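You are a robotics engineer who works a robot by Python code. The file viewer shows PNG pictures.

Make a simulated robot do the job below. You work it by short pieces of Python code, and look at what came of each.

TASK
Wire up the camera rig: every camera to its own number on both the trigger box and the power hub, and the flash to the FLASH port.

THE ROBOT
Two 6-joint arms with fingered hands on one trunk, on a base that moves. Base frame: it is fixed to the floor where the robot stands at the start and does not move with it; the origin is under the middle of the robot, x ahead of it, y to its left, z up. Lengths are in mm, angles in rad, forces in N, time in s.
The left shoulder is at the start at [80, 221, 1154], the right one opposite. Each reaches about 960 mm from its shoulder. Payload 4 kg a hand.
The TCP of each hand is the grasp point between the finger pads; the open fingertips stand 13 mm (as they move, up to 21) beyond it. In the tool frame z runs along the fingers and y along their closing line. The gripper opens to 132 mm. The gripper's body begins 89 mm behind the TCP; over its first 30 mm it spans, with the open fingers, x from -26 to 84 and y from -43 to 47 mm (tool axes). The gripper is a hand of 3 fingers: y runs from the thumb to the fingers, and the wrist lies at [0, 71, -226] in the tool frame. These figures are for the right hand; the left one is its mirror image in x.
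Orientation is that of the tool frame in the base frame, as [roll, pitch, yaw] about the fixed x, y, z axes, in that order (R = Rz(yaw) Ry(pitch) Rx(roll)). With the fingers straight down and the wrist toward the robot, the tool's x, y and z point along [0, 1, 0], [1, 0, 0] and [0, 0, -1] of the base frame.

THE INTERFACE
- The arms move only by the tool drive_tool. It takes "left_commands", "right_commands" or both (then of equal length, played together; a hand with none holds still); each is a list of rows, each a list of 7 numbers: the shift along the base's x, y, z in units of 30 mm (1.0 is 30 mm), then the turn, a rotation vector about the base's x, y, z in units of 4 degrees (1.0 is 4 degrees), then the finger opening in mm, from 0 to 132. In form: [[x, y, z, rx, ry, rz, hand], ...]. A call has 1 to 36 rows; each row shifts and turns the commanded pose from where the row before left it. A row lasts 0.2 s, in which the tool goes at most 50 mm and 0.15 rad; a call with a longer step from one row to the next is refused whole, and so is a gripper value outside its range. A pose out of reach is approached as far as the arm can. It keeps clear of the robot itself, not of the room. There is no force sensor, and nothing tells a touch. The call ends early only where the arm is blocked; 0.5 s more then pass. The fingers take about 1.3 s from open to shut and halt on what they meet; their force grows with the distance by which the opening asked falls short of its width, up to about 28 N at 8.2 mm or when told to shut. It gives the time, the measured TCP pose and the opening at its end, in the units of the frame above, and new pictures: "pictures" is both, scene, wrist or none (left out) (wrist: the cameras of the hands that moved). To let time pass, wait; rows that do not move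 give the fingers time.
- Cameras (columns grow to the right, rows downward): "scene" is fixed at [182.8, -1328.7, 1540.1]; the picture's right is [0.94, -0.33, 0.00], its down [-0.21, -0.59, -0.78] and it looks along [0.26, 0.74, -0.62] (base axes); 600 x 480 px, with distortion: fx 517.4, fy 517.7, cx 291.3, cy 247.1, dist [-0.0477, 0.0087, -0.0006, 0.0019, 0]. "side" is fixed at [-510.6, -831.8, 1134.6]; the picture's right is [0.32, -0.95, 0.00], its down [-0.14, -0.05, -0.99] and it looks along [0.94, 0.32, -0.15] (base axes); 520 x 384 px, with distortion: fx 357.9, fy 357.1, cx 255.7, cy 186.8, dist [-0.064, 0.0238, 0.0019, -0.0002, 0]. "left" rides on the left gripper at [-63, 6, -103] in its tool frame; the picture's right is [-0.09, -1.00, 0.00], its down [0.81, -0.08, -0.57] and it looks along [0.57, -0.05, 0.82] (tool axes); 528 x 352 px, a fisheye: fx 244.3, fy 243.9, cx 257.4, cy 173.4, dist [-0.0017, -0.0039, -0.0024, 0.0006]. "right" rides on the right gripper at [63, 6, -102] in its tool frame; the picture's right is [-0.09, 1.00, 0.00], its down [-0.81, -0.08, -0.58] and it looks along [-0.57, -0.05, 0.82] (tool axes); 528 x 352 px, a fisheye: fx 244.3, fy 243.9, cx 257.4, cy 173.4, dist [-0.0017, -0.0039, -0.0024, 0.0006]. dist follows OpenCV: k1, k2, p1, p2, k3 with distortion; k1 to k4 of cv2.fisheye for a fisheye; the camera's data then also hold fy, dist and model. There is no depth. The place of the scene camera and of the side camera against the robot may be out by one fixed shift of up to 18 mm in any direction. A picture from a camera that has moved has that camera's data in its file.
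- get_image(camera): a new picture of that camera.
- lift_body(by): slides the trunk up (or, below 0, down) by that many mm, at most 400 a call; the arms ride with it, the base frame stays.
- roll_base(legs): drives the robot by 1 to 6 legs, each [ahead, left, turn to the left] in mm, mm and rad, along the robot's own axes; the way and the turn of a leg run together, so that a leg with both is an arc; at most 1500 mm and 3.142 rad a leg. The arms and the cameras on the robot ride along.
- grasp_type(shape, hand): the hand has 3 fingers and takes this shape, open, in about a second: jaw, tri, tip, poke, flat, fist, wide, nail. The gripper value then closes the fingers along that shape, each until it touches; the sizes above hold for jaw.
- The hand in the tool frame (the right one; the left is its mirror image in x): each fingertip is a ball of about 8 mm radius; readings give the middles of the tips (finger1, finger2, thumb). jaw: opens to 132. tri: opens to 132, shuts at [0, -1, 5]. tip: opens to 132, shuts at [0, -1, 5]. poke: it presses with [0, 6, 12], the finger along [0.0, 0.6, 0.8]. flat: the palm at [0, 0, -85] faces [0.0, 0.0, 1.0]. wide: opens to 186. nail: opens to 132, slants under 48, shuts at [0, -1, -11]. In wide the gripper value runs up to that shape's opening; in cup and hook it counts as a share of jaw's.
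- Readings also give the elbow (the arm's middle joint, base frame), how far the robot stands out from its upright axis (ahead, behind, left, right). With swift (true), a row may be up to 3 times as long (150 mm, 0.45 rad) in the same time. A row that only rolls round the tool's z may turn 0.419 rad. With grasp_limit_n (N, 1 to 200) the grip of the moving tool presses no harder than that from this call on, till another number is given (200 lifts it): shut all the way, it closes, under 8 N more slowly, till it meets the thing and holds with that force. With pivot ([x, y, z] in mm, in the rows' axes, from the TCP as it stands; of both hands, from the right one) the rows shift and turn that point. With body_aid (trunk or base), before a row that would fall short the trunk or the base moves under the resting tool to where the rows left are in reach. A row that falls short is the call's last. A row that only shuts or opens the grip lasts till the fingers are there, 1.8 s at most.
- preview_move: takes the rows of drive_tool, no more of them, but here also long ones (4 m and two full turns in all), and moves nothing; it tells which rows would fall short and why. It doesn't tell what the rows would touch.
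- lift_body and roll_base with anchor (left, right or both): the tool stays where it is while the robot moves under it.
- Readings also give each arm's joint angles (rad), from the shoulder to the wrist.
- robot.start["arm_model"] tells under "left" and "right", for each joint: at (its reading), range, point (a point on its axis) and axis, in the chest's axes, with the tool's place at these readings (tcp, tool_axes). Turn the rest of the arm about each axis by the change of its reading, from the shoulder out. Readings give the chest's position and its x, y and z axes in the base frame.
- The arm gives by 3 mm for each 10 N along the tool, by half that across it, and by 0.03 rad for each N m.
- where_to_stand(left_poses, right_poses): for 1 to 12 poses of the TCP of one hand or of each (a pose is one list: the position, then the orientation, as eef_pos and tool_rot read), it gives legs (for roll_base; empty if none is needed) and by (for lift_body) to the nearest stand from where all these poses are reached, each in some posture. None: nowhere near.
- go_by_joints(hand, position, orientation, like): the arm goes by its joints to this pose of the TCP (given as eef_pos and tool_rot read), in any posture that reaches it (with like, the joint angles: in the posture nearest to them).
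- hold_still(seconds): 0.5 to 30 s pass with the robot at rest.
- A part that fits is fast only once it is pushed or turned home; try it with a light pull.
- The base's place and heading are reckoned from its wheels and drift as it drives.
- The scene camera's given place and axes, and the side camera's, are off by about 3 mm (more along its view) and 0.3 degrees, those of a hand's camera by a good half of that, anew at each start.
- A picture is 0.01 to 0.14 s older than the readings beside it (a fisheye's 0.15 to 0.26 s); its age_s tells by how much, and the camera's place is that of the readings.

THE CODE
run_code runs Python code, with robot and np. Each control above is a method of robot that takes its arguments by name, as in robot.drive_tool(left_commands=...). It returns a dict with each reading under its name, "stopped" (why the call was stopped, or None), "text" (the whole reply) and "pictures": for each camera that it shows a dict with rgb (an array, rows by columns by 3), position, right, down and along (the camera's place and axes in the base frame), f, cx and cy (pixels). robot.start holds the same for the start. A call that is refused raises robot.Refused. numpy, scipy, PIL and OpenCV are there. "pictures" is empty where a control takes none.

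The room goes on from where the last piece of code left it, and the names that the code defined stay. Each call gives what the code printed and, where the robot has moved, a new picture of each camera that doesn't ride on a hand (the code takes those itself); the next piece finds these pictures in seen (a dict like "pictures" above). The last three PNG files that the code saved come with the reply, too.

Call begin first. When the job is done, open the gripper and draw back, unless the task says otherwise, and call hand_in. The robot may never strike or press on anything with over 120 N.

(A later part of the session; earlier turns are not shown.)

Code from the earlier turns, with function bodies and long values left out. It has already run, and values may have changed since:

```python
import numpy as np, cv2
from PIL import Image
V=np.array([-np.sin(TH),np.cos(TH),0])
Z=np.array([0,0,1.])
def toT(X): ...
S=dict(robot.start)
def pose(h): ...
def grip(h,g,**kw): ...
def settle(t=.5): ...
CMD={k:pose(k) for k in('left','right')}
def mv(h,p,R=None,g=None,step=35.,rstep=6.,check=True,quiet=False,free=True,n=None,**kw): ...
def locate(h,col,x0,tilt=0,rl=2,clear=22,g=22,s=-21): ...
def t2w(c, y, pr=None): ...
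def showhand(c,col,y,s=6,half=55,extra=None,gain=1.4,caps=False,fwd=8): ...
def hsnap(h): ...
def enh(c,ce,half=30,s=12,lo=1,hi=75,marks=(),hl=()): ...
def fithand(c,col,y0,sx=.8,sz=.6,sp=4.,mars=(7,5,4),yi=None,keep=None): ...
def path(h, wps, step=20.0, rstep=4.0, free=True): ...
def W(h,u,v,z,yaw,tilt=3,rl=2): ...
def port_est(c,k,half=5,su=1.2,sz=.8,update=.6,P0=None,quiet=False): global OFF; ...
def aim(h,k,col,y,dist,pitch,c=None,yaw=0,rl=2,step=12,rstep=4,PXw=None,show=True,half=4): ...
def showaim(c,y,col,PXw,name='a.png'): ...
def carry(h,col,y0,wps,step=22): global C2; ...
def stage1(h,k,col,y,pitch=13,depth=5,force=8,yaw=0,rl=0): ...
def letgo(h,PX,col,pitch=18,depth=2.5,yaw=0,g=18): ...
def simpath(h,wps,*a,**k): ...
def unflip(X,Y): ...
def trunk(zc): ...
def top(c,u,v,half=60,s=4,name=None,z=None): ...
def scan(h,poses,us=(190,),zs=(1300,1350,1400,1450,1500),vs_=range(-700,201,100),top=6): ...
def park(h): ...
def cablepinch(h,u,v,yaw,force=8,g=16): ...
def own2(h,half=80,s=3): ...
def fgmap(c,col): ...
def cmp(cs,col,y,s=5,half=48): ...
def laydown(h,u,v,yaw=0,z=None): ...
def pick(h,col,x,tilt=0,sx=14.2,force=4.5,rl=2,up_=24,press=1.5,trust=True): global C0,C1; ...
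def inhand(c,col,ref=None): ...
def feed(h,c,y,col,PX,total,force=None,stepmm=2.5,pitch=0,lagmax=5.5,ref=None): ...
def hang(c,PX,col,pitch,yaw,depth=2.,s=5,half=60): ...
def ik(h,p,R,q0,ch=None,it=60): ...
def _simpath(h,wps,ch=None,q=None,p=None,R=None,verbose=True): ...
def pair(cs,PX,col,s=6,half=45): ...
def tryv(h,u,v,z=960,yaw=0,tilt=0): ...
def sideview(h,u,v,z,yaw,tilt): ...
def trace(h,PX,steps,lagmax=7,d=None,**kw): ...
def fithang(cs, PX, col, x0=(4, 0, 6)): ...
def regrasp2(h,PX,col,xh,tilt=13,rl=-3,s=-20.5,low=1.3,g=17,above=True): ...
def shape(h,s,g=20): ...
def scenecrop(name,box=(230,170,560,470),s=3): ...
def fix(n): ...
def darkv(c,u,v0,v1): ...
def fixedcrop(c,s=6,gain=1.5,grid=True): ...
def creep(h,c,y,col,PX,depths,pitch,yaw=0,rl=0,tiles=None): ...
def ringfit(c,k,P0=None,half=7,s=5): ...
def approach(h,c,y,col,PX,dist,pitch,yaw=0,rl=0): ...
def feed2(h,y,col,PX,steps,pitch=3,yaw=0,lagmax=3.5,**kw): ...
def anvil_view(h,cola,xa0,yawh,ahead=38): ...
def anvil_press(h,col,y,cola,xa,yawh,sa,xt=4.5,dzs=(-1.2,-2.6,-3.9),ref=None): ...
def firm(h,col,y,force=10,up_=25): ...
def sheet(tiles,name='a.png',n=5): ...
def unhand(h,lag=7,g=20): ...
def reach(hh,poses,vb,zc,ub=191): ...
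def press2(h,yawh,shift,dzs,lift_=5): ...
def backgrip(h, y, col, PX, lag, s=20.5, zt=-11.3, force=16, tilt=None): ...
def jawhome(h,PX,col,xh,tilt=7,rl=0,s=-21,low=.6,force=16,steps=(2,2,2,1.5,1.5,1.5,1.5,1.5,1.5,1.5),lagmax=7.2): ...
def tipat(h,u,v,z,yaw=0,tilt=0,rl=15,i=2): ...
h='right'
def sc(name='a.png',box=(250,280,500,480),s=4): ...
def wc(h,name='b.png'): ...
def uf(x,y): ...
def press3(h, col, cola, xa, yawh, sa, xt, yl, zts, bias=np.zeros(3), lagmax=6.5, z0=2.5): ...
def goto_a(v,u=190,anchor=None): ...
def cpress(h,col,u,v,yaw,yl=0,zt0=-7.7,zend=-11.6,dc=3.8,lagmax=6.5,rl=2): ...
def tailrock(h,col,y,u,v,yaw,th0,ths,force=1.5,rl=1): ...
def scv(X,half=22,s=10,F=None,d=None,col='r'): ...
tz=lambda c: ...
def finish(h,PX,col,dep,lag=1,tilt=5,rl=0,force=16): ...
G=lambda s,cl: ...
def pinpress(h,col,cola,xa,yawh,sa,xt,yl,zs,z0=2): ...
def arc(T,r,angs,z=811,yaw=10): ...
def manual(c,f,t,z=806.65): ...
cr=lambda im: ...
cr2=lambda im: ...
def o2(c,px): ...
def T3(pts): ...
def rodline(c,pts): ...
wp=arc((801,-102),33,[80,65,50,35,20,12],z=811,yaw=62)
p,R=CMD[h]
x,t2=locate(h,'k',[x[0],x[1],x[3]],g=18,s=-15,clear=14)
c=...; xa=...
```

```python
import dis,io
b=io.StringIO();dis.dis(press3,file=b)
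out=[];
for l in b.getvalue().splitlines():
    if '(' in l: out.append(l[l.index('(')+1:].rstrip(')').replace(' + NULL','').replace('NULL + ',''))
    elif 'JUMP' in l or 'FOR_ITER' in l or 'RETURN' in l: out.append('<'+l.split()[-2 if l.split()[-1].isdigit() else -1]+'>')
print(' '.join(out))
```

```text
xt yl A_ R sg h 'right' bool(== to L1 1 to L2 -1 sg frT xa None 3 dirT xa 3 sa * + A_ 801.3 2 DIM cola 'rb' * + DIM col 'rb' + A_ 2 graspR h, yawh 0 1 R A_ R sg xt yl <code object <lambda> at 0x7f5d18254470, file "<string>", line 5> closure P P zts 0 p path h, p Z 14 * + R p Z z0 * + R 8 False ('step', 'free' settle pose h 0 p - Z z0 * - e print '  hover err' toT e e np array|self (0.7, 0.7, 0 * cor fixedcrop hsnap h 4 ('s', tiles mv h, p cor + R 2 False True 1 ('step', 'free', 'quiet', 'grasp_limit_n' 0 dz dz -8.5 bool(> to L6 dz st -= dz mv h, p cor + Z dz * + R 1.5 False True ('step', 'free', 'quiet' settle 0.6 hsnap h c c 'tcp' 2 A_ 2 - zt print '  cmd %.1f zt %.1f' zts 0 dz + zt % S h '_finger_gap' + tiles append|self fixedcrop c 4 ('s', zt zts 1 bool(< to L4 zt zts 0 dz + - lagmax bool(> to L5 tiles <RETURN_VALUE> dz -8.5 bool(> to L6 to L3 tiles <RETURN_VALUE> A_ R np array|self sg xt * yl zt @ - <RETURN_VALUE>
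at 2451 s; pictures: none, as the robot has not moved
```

```python
tl=press3(h,'k','k',xa,xa[3]+94,-3.5,3.2,0,(-7.6,-9.3),st=.7,lagmax=5.5)
p,R=CMD[h];grip(h,0,grasp_limit_n=2);mv(h,p+Z*12,R,step=3,quiet=True);settle();c=hsnap(h)
tl=list(tl)+[fixedcrop(c,s=4)]
Image.fromarray(np.hstack([tl[0]]+tl[-3:])).save('c.png');print(S['right_finger_gap'])
y1,e=fithand(c,'k',[-13.4,0,-11,0,0],sx=.3,sz=3,sp=6);print(y1,e)
Image.fromarray(np.hstack([showhand(c,'k',y1,s=6,half=50),scv(pose(h)[0],half=20,s=15)])).save('a.png')
```

```text
path end [ 788.76 -147.3   811.6 ] gap 8.2 t 2452.4
  hover err [-0.73 -0.51 -0.85]
  cmd -8.3 zt -6.2 7.8
  cmd -9.0 zt -6.4 7.9
  cmd -9.7 zt -7.3 7.7
  cmd -10.4 zt -7.4 7.7
  cmd -11.1 zt -7.5 7.7
  cmd -11.8 zt -10.1 7.8
7.7
[-12.7   -0.38 -10.91  -2.63  -0.49] 0.6362536065793368
at 2462 s; pictures: scene, side, c.png, a.png
```

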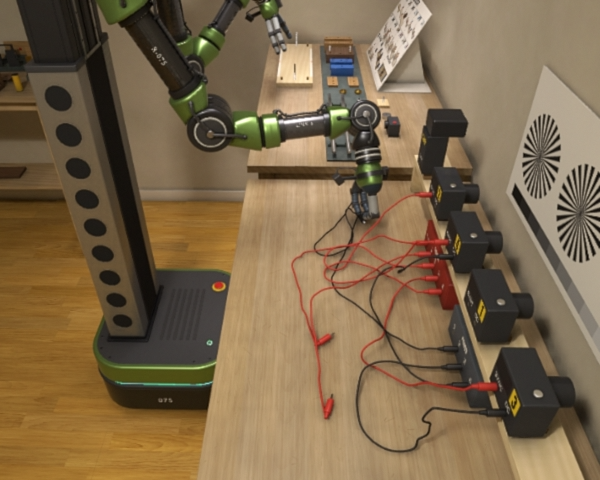

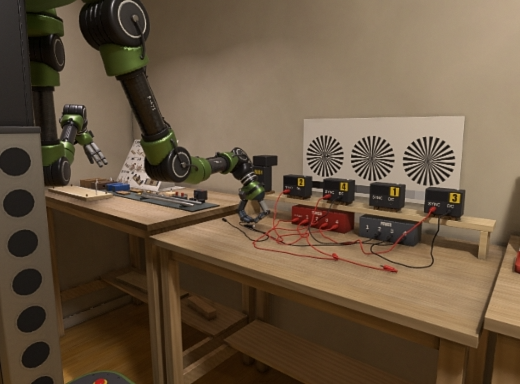

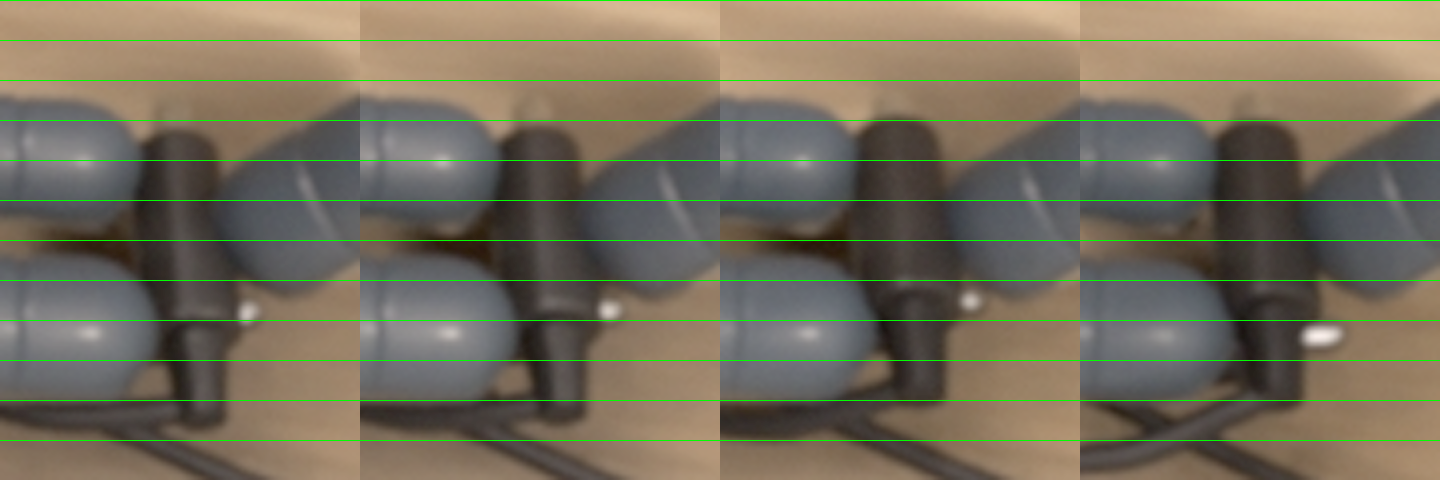

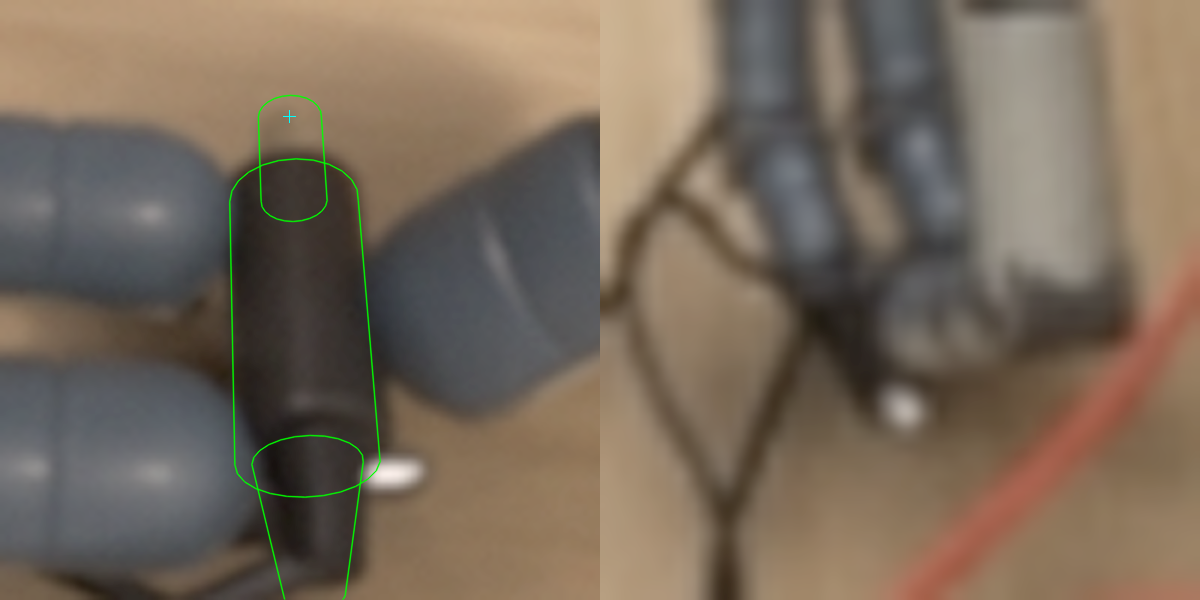

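```python
grip(h,0,grasp_limit_n=3.5)
xa,t,c=anvil_view(h,'k',[xa[0],xa[1],xa[3]],8)
y1,e=fithand(c,'k',[-13.6,0,-10,0,8],sx=.3,sz=3,sp=6);print(y1,e)
Image.fromarray(np.hstack([t,fixedcrop(c,s=4),showhand(c,'k',y1,s=4,half=60)])).save('c.png')
```

```text
anvil [ 787.95 -147.85  806.64  -73.7     0.01] 0.44 gap 7.1
[-13.67  -0.    -9.38  -0.84   5.52] 0.30363368933663315
at 2464 s; pictures: scene, side, c.png
```

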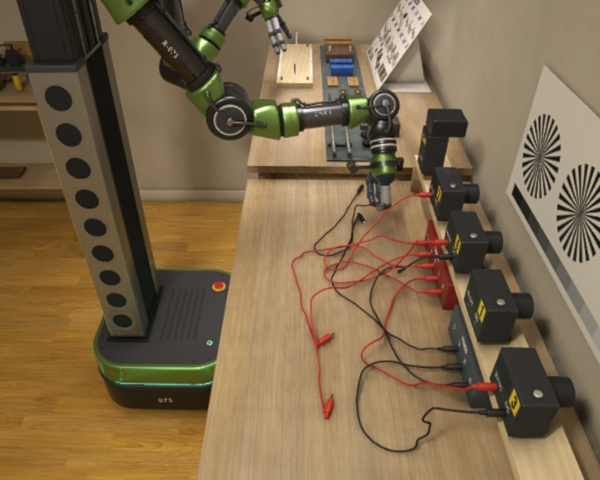

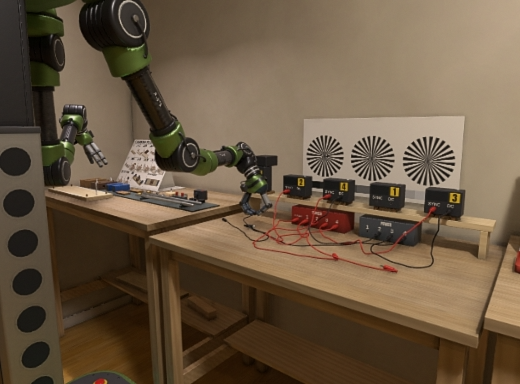

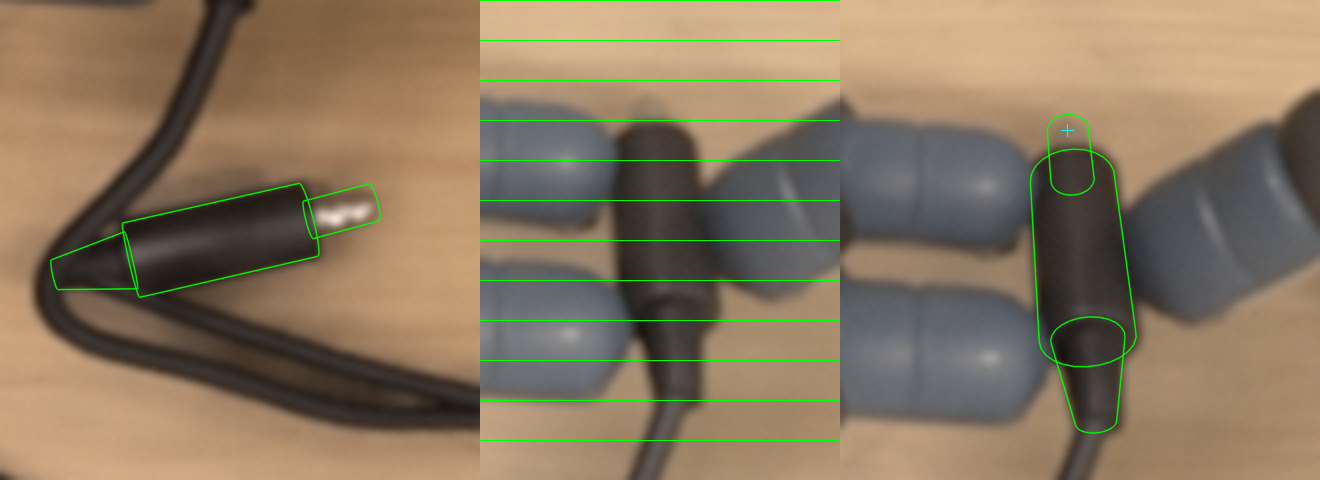

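```python
tl=press3(h,'k','k',xa,xa[3]+86,-3.5,-2.0,0,(-9.2,-10.5),lagmax=3.5,st=.7)
p,R=CMD[h];grip(h,0,grasp_limit_n=2);mv(h,p+Z*14,R,step=3,quiet=True);settle();c=hsnap(h)
tl=list(tl)+[fixedcrop(c,s=4)]
Image.fromarray(np.hstack([tl[0]]+tl[-3:])).save('c.png');print(S['right_finger_gap'])
```

```text
path end [ 784.98 -145.2   810.9 ] gap 7.1 t 2466.2
  hover err [ 0.03 -0.53  0.05]
  cmd -9.9 zt -9.1 8.2
  cmd -10.6 zt -9.1 8.2
  cmd -11.3 zt -9.4 8.3
  cmd -12.0 zt -9.7 8.9
  cmd -12.7 zt -9.7 8.9
  cmd -13.4 zt -10.2 8.9
  cmd -14.1 zt -10.4 9.1
8.4
at 2477 s; pictures: scene, side, c.png
```

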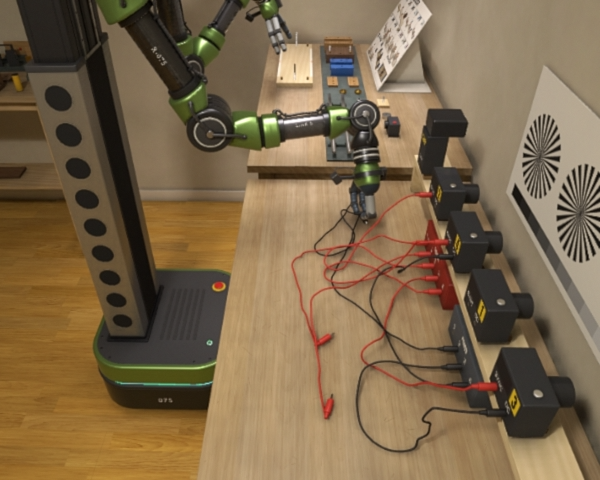

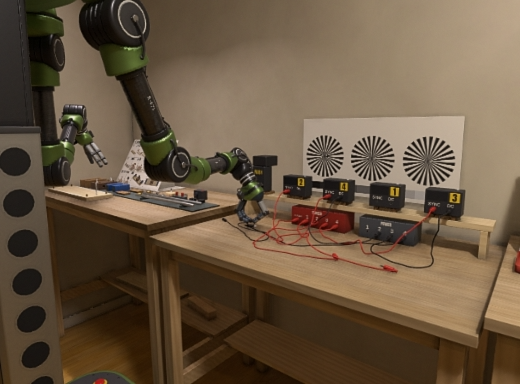

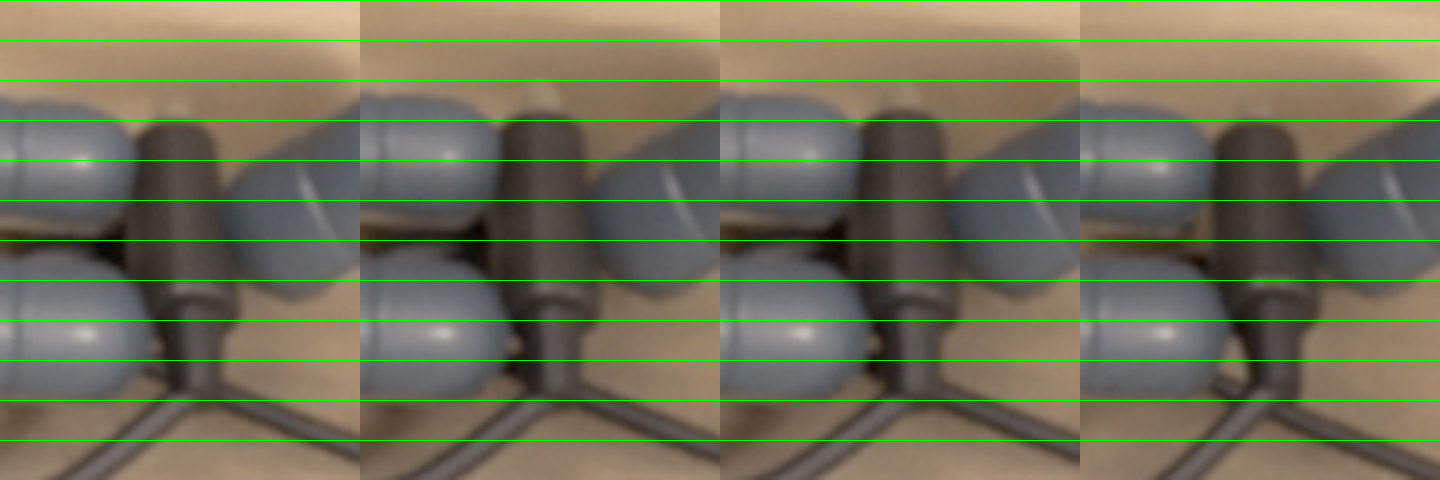

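```python
grip(h,0,grasp_limit_n=3.5)
xa,t,c=anvil_view(h,'k',[xa[0],xa[1],xa[3]],8)
y1,e=fithand(c,'k',[-13.6,0,-9,0,10],sx=.3,sz=3,sp=6);print(y1,e,S['right_fingertips'])
Image.fromarray(np.hstack([t,fixedcrop(c,s=4),showhand(c,'k',y1,s=4,half=60)])).save('c.png')
```

```text
anvil [ 778.07 -141.46  806.64  -92.34   -0.02] 0.59 gap 7.8
[-13.46  -0.19  -9.62  -1.34   6.83] 0.31970491405322765 [[12.6, 11.6, -9.9], [-12.1, 11.6, -10.2], [0.5, -13.4, -12.4]]
at 2479 s; pictures: scene, side, c.png
```

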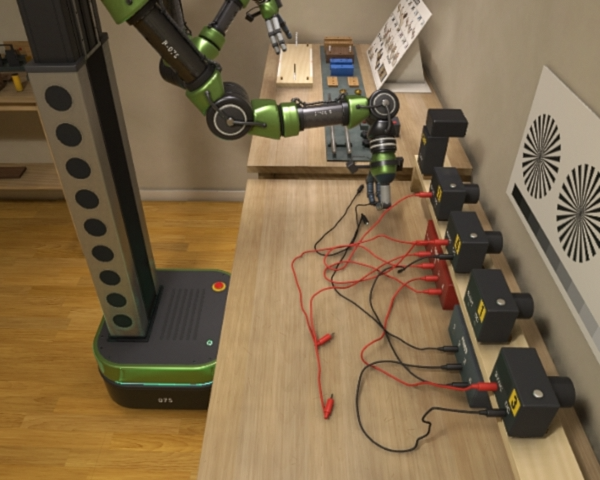

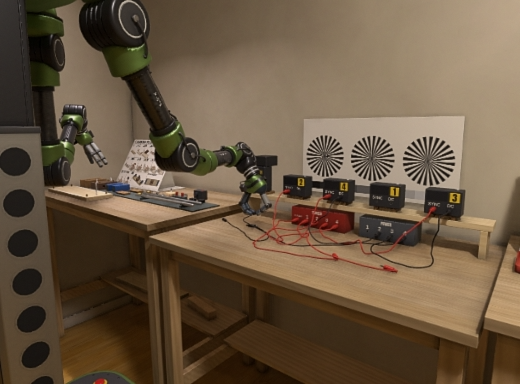

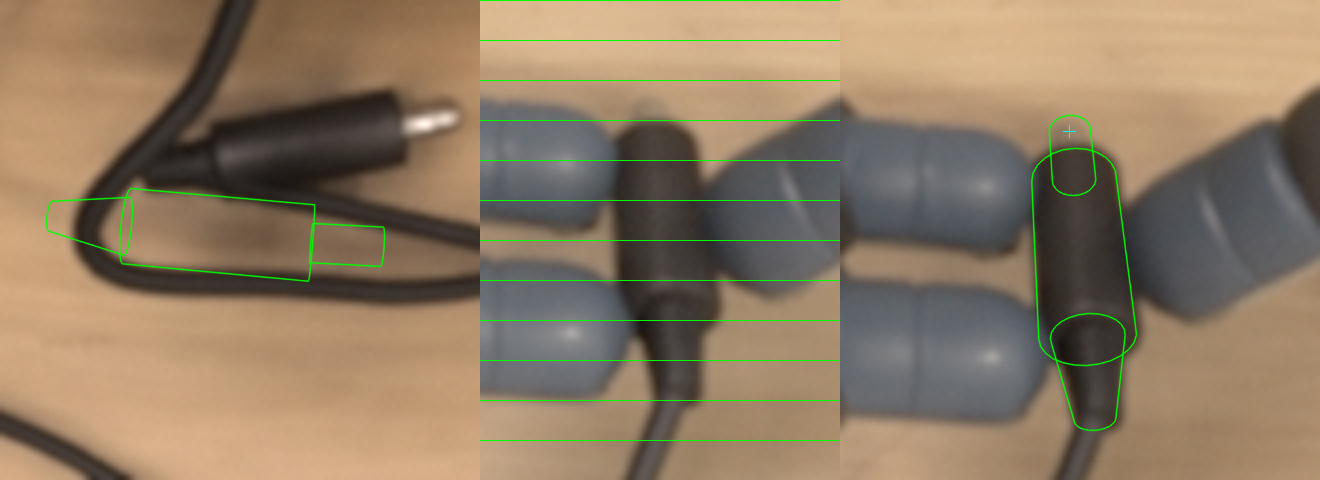

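```python
grip(h,0,grasp_limit_n=5);grip(h,0,grasp_limit_n=8);settle();c=hsnap(h)
y,e=fithand(c,'k',[-13.6,0,-9.5,0,7],sx=.3,sz=3,sp=6);print(y,e,S['right_finger_gap']);t=fixedcrop(c,s=4)
mv(h,*W(h,815,-130,845,25,0,1),quiet=True,step=12);settle()
c=wc(h);im=top(c,745,-180,half=90,s=5)
Image.fromarray(im).save('a.png');Image.fromarray(np.hstack([t,fixedcrop(c,s=4)])).save('c.png')
```

```text
[-13.52  -0.11 -10.25  -1.62   5.87] 0.3261578745553618 7.4
at 2482 s; pictures: scene, side, b.png, a.png, c.png
```

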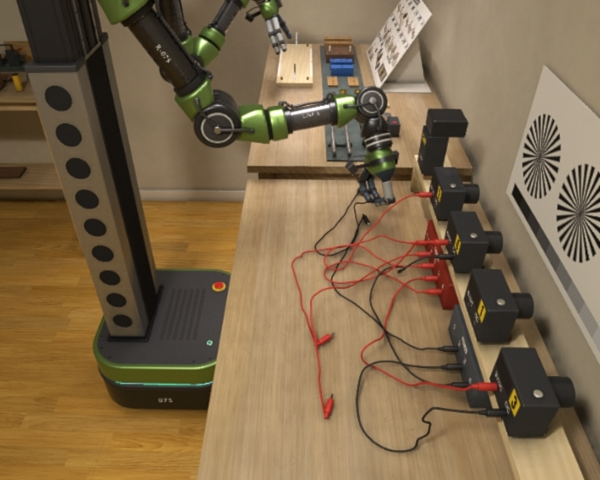

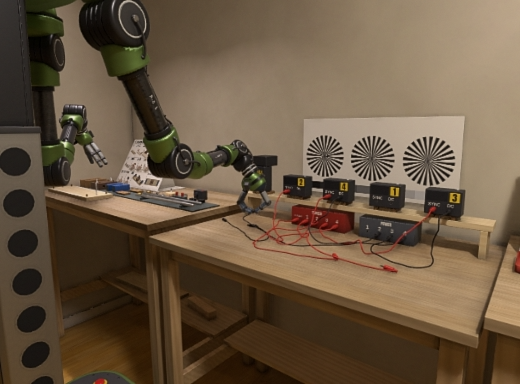

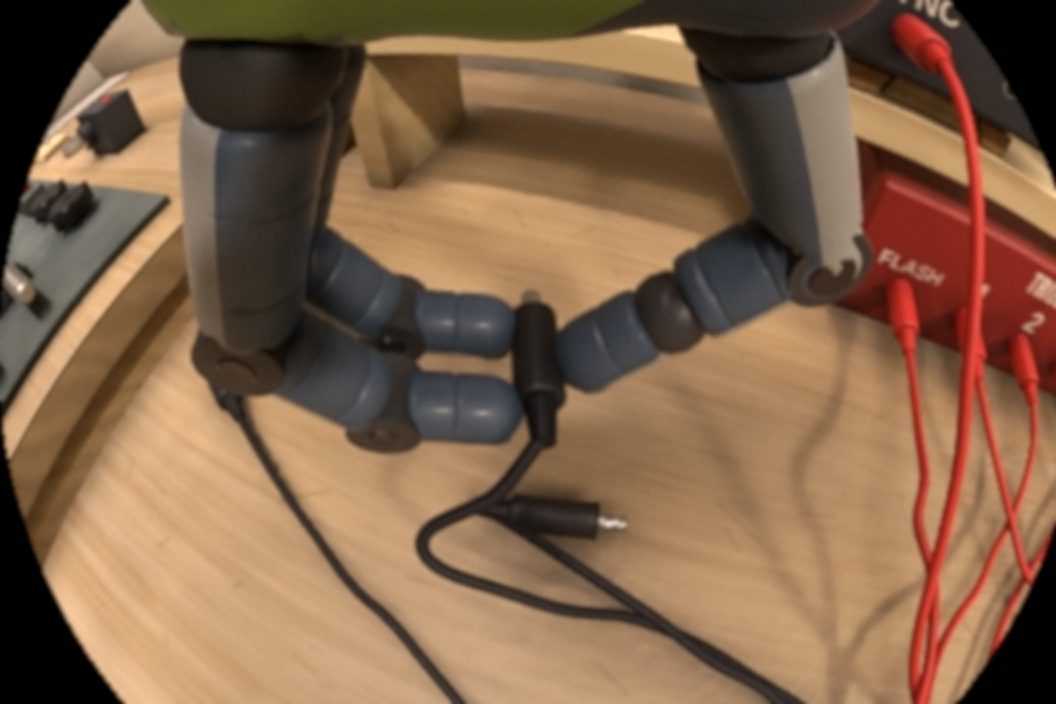

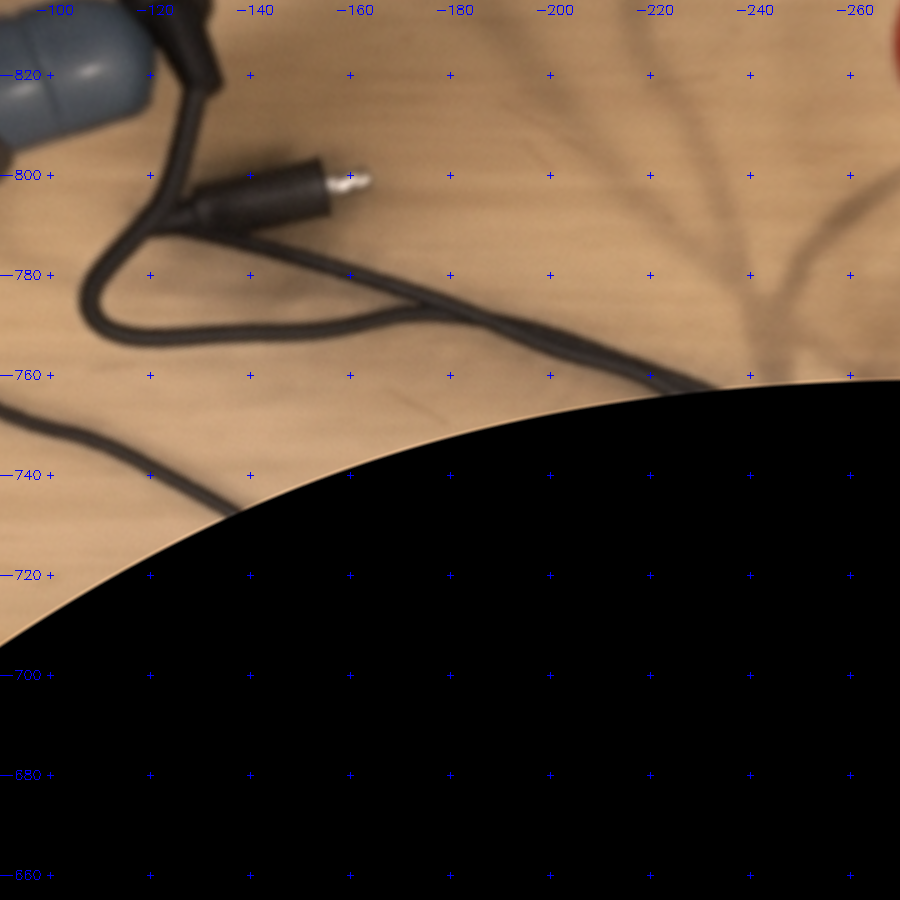

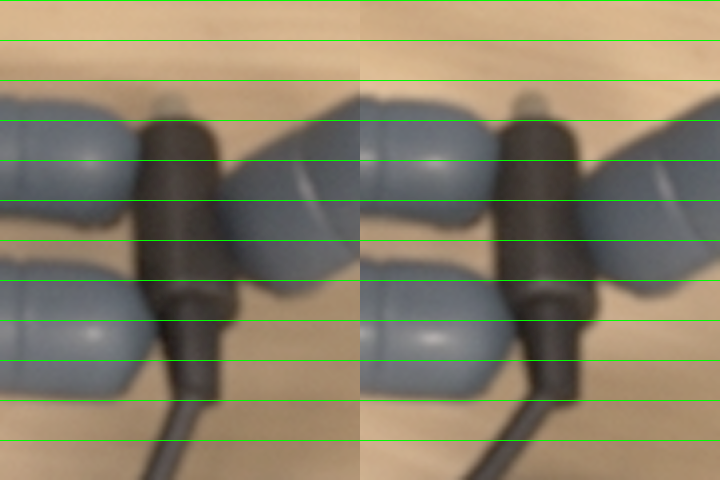

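```python
path(h,[W(h,790,-80,840,20,0,1),W(h,700,-70,840,15,0,1),W(h,640,-70,850,15,0,1)],step=15);settle()
c=wc(h);s_=sc('a.png',box=(280,170,440,330),s=6)
```

```text
path end [639.31 -71.43 850.4 ] gap 7.9 t 2485.8
at 2486 s; pictures: scene, side, b.png, a.png
```

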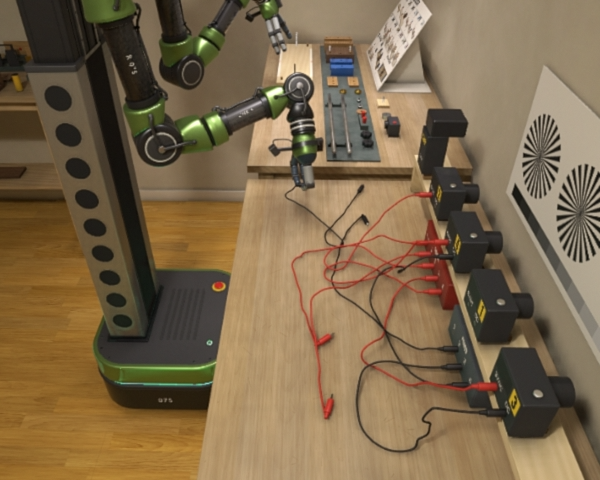

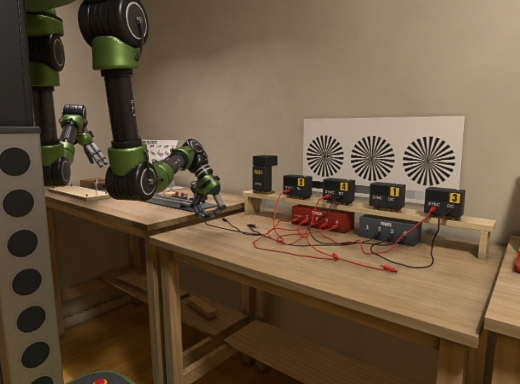

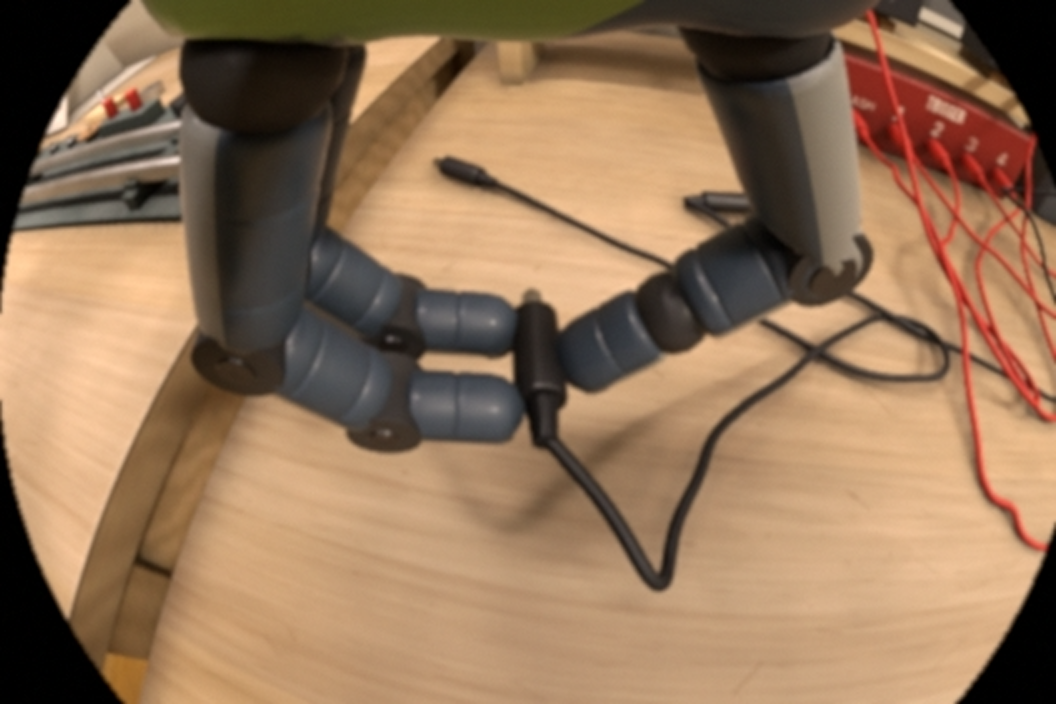

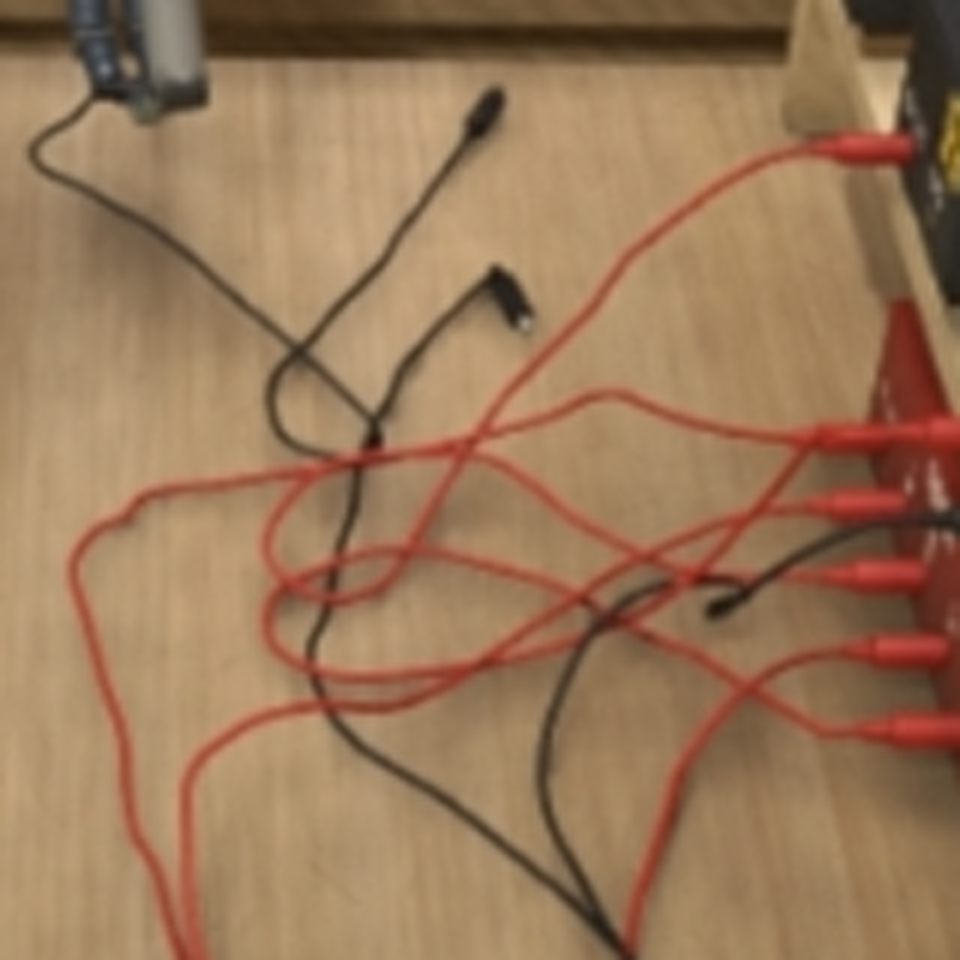

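```python
mv(h,*W(h,640,-90,875,12,0,1),quiet=True,step=12)
goto_a(-190,190)
s1=fix('scene')
path(h,[W(h,610,-440,870,0,0,1),W(h,590,-520,860,0,0,1)],step=14);settle()
c=wc(h);s_=fix('scene')
f=lambda s:cv2.resize(s['rgb'][170:400,250:480],None,fx=4,fy=4,interpolation=cv2.INTER_CUBIC)
Image.fromarray(np.hstack([f(s1),f(s_)])).save('a.png')
```

```text
base None [ 192.19 -190.99] 0.2599982728557768 [ 640.91 -344.    875.9 ] [ 581.38  307.52 1022.4 ] 1398.3
path end [ 590.34 -519.83  858.  ] gap 7.8 t 2493.1
at 2494 s; pictures: scene, side, b.png, a.png
```

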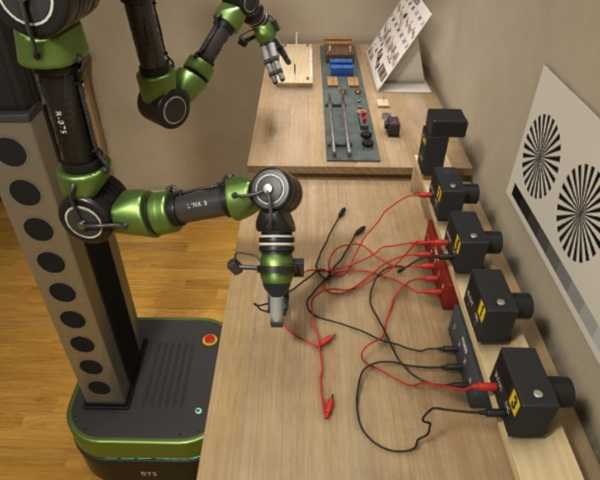

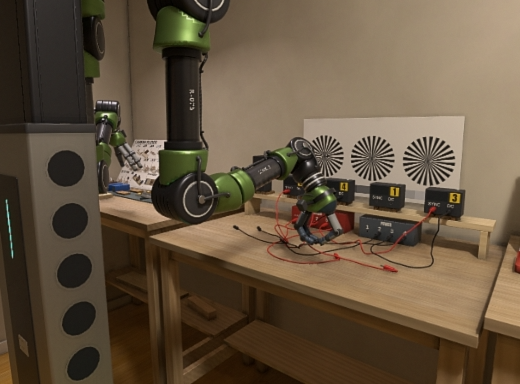

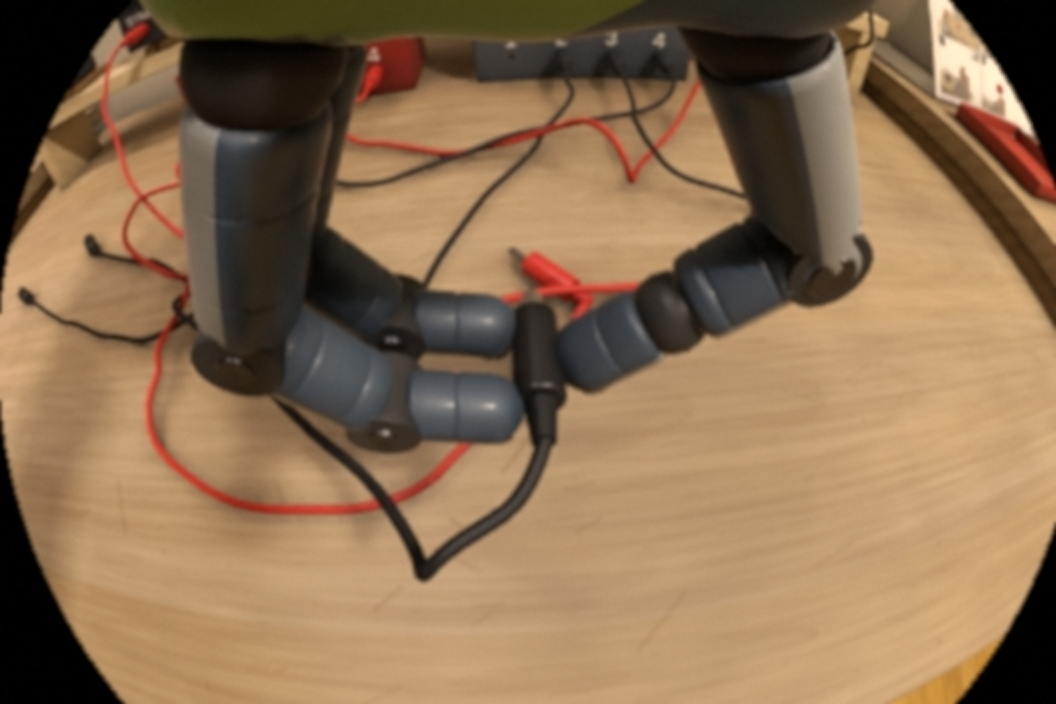

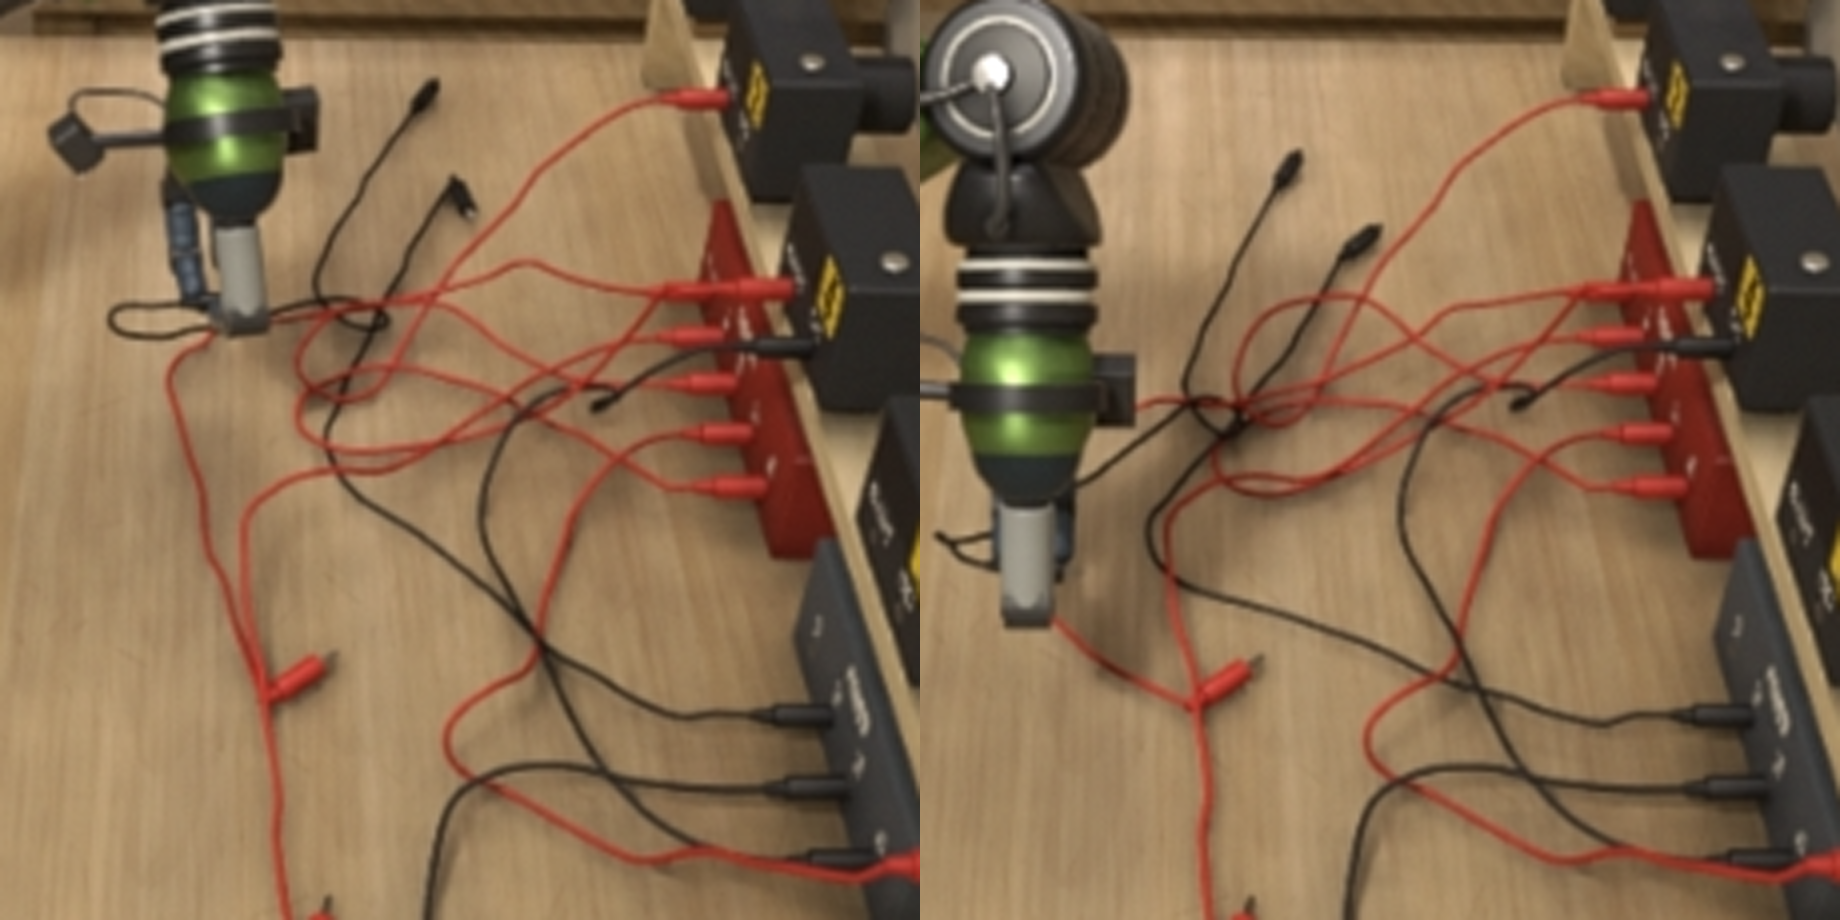

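```python
path(h,[W(h,680,-525,865,0,4,0),W(h,790,-523,850,0,8,0)],step=14);settle()
c=wc(h)
y,e=fithand(c,'k',y,sx=.3,sz=1.5,sp=3);print(y,e,S['right_finger_gap'])
PX,sco=port_est(c,'P1',half=9,update=1)
Image.fromarray(np.hstack([enh(c,PX,s=8,half=30,marks=[PX]),fixedcrop(c,s=4)])).save('a.png')
```

```text
path end [ 792.17 -520.46  849.5 ] gap 7.8 t 2497.4
[-13.4   -0.05 -10.17  -0.57   9.74] 0.24113669746774952 7.8
port P1 [ 920.36 -524.85  824.73] score 0.83 shift [-0.74  0.03 -0.57]
at 2498 s; pictures: scene, side, b.png, a.png
```

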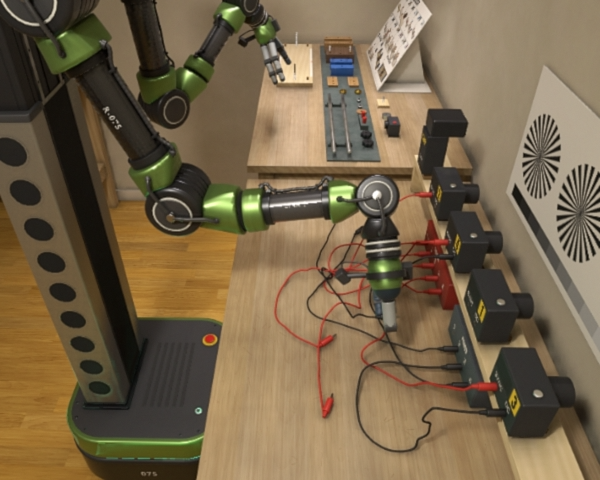

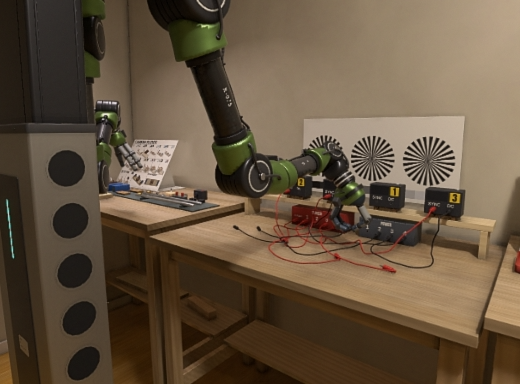

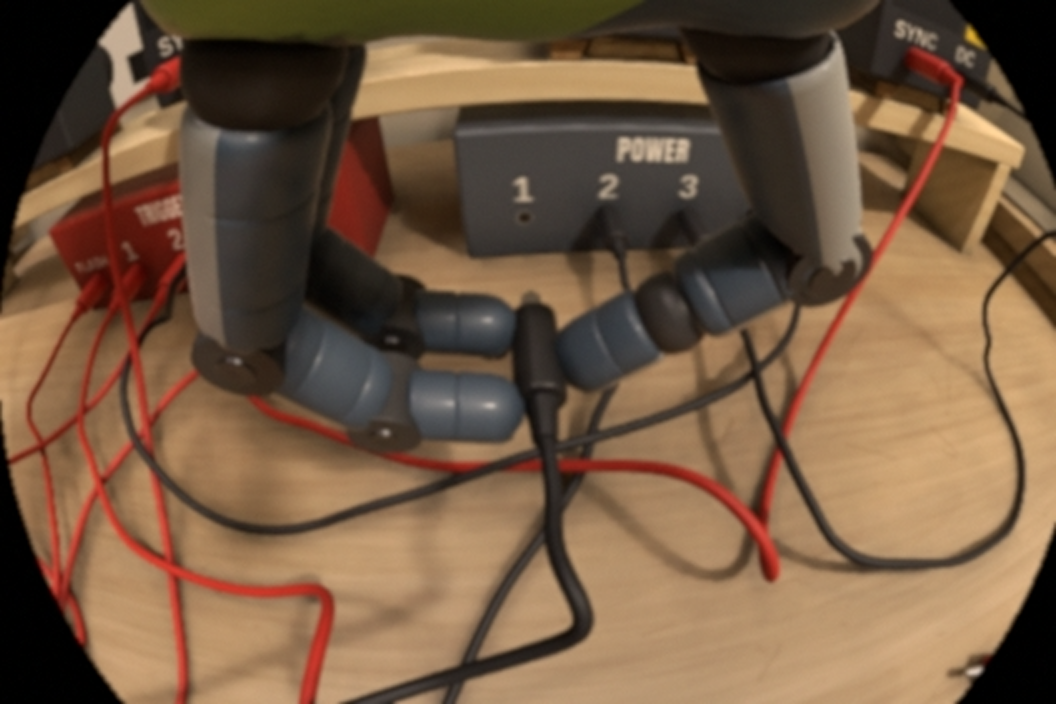

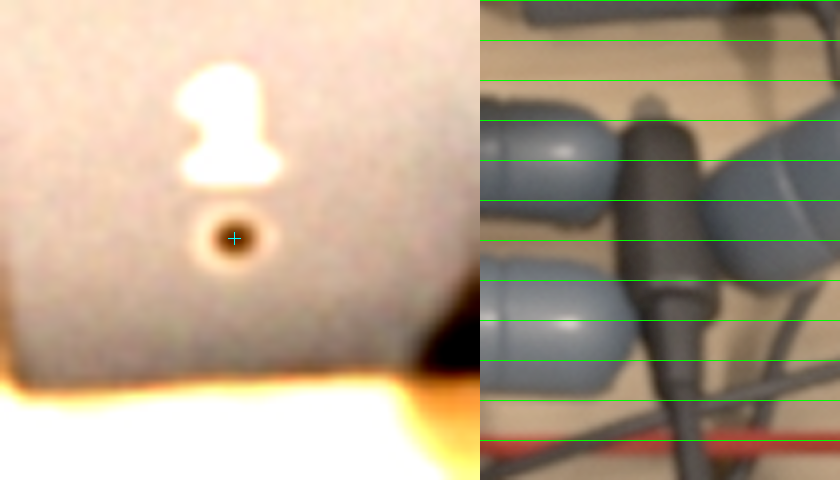

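```python
y=np.array([-13.5,-.1,-10.15,-1.1,7.])
c,PX=aim(h,'P1','k',y,45,3,rl=0)
c,PX=aim(h,'P1','k',y,28,3,c=c,rl=0)
c,PX=aim(h,'P1','k',y,16,3,c=c,rl=0,step=6)
showaim(c,y,'k',PX);print(toT(pose(h)[0]))
```

```text
port P1 [ 919.2  -525.41  824.31] score 0.91 shift [-1.17 -0.56 -0.99]
  tip to port: along 43.8, left -1.0, up -0.4 gap 7.5
port P1 [ 918.77 -525.56  824.64] score 0.93 shift [-0.9  -0.37 -0.66]
  tip to port: along 27.3, left 0.1, up -1.0 gap 7.4
port P1 [ 918.68 -525.59  825.  ] score 0.81 shift [-0.45 -0.18 -0.3 ]
  tip to port: along 14.7, left -0.4, up 0.1 gap 7.0
[ 883.99 -524.3   810.7 ]
at 2504 s; pictures: scene, side, a.png
```

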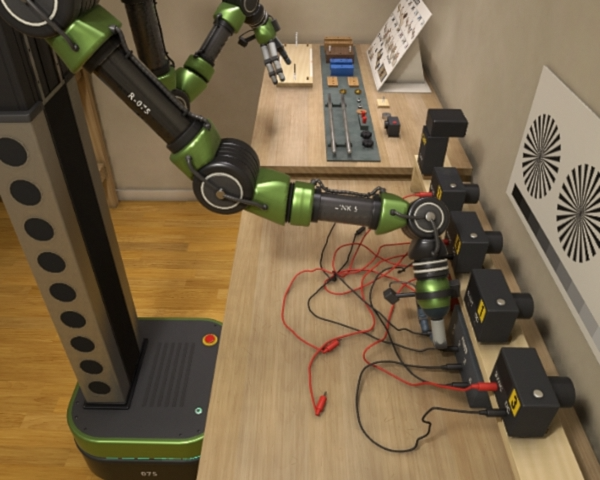

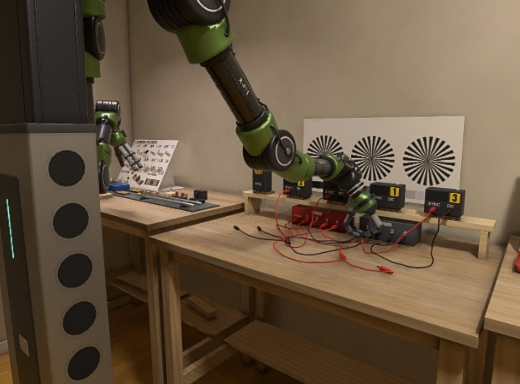

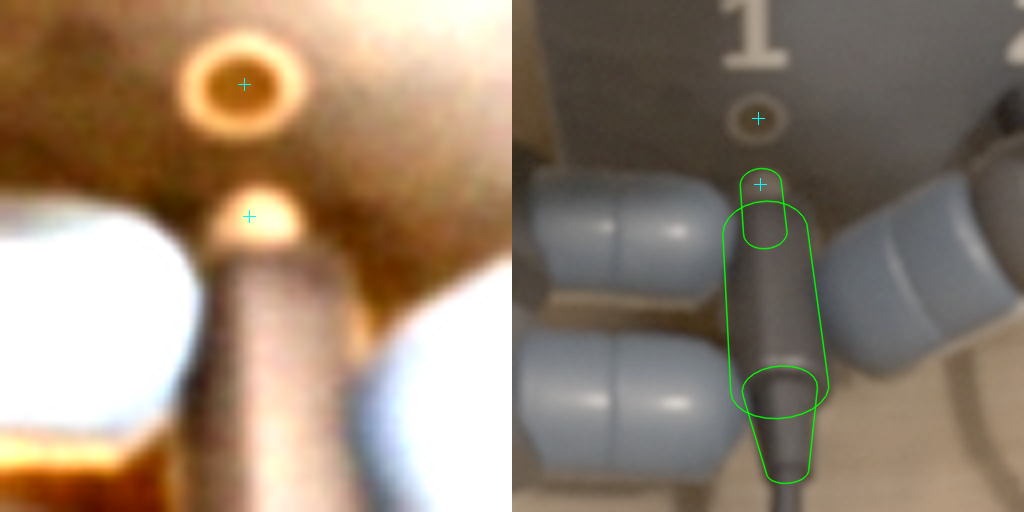

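```python
y[1]=-.35
c,PX=aim(h,'P1','k',y,8,3,c=c,rl=0,step=4)
c,t0=approach(h,c,y,'k',PX,2.5,3)
F,d=t2w(c,y);print(toT(F+d*9.5-PX))
c,tl=feed2(h,y,'k',PX,[2]*4,pitch=3)
Image.fromarray(np.hstack([t0]+tl)).save('a.png')
```

```text
port P1 [ 918.11 -524.9   824.84] score 0.81 shift [-0.75  0.62 -0.46]
  tip to port: along 7.7, left 0.6, up -0.8 gap 7.7
[-1.76  0.09 -0.66]
  tip-port [0.1 0.4 0.2] lag [-0.8 -0.2 -0.2] gap 7.3
  tip-port [1.3 0.4 0.2] lag [-0.  -0.3 -0.1] gap 7.3
  tip-port [ 2.2 -0.2  0.3] lag [ 1.1  0.4 -0.1] gap 7.4
  tip-port [ 3.3 -0.3  0. ] lag [2.  0.5 0.3] gap 7.4
at 2514 s; pictures: scene, side, a.png
```

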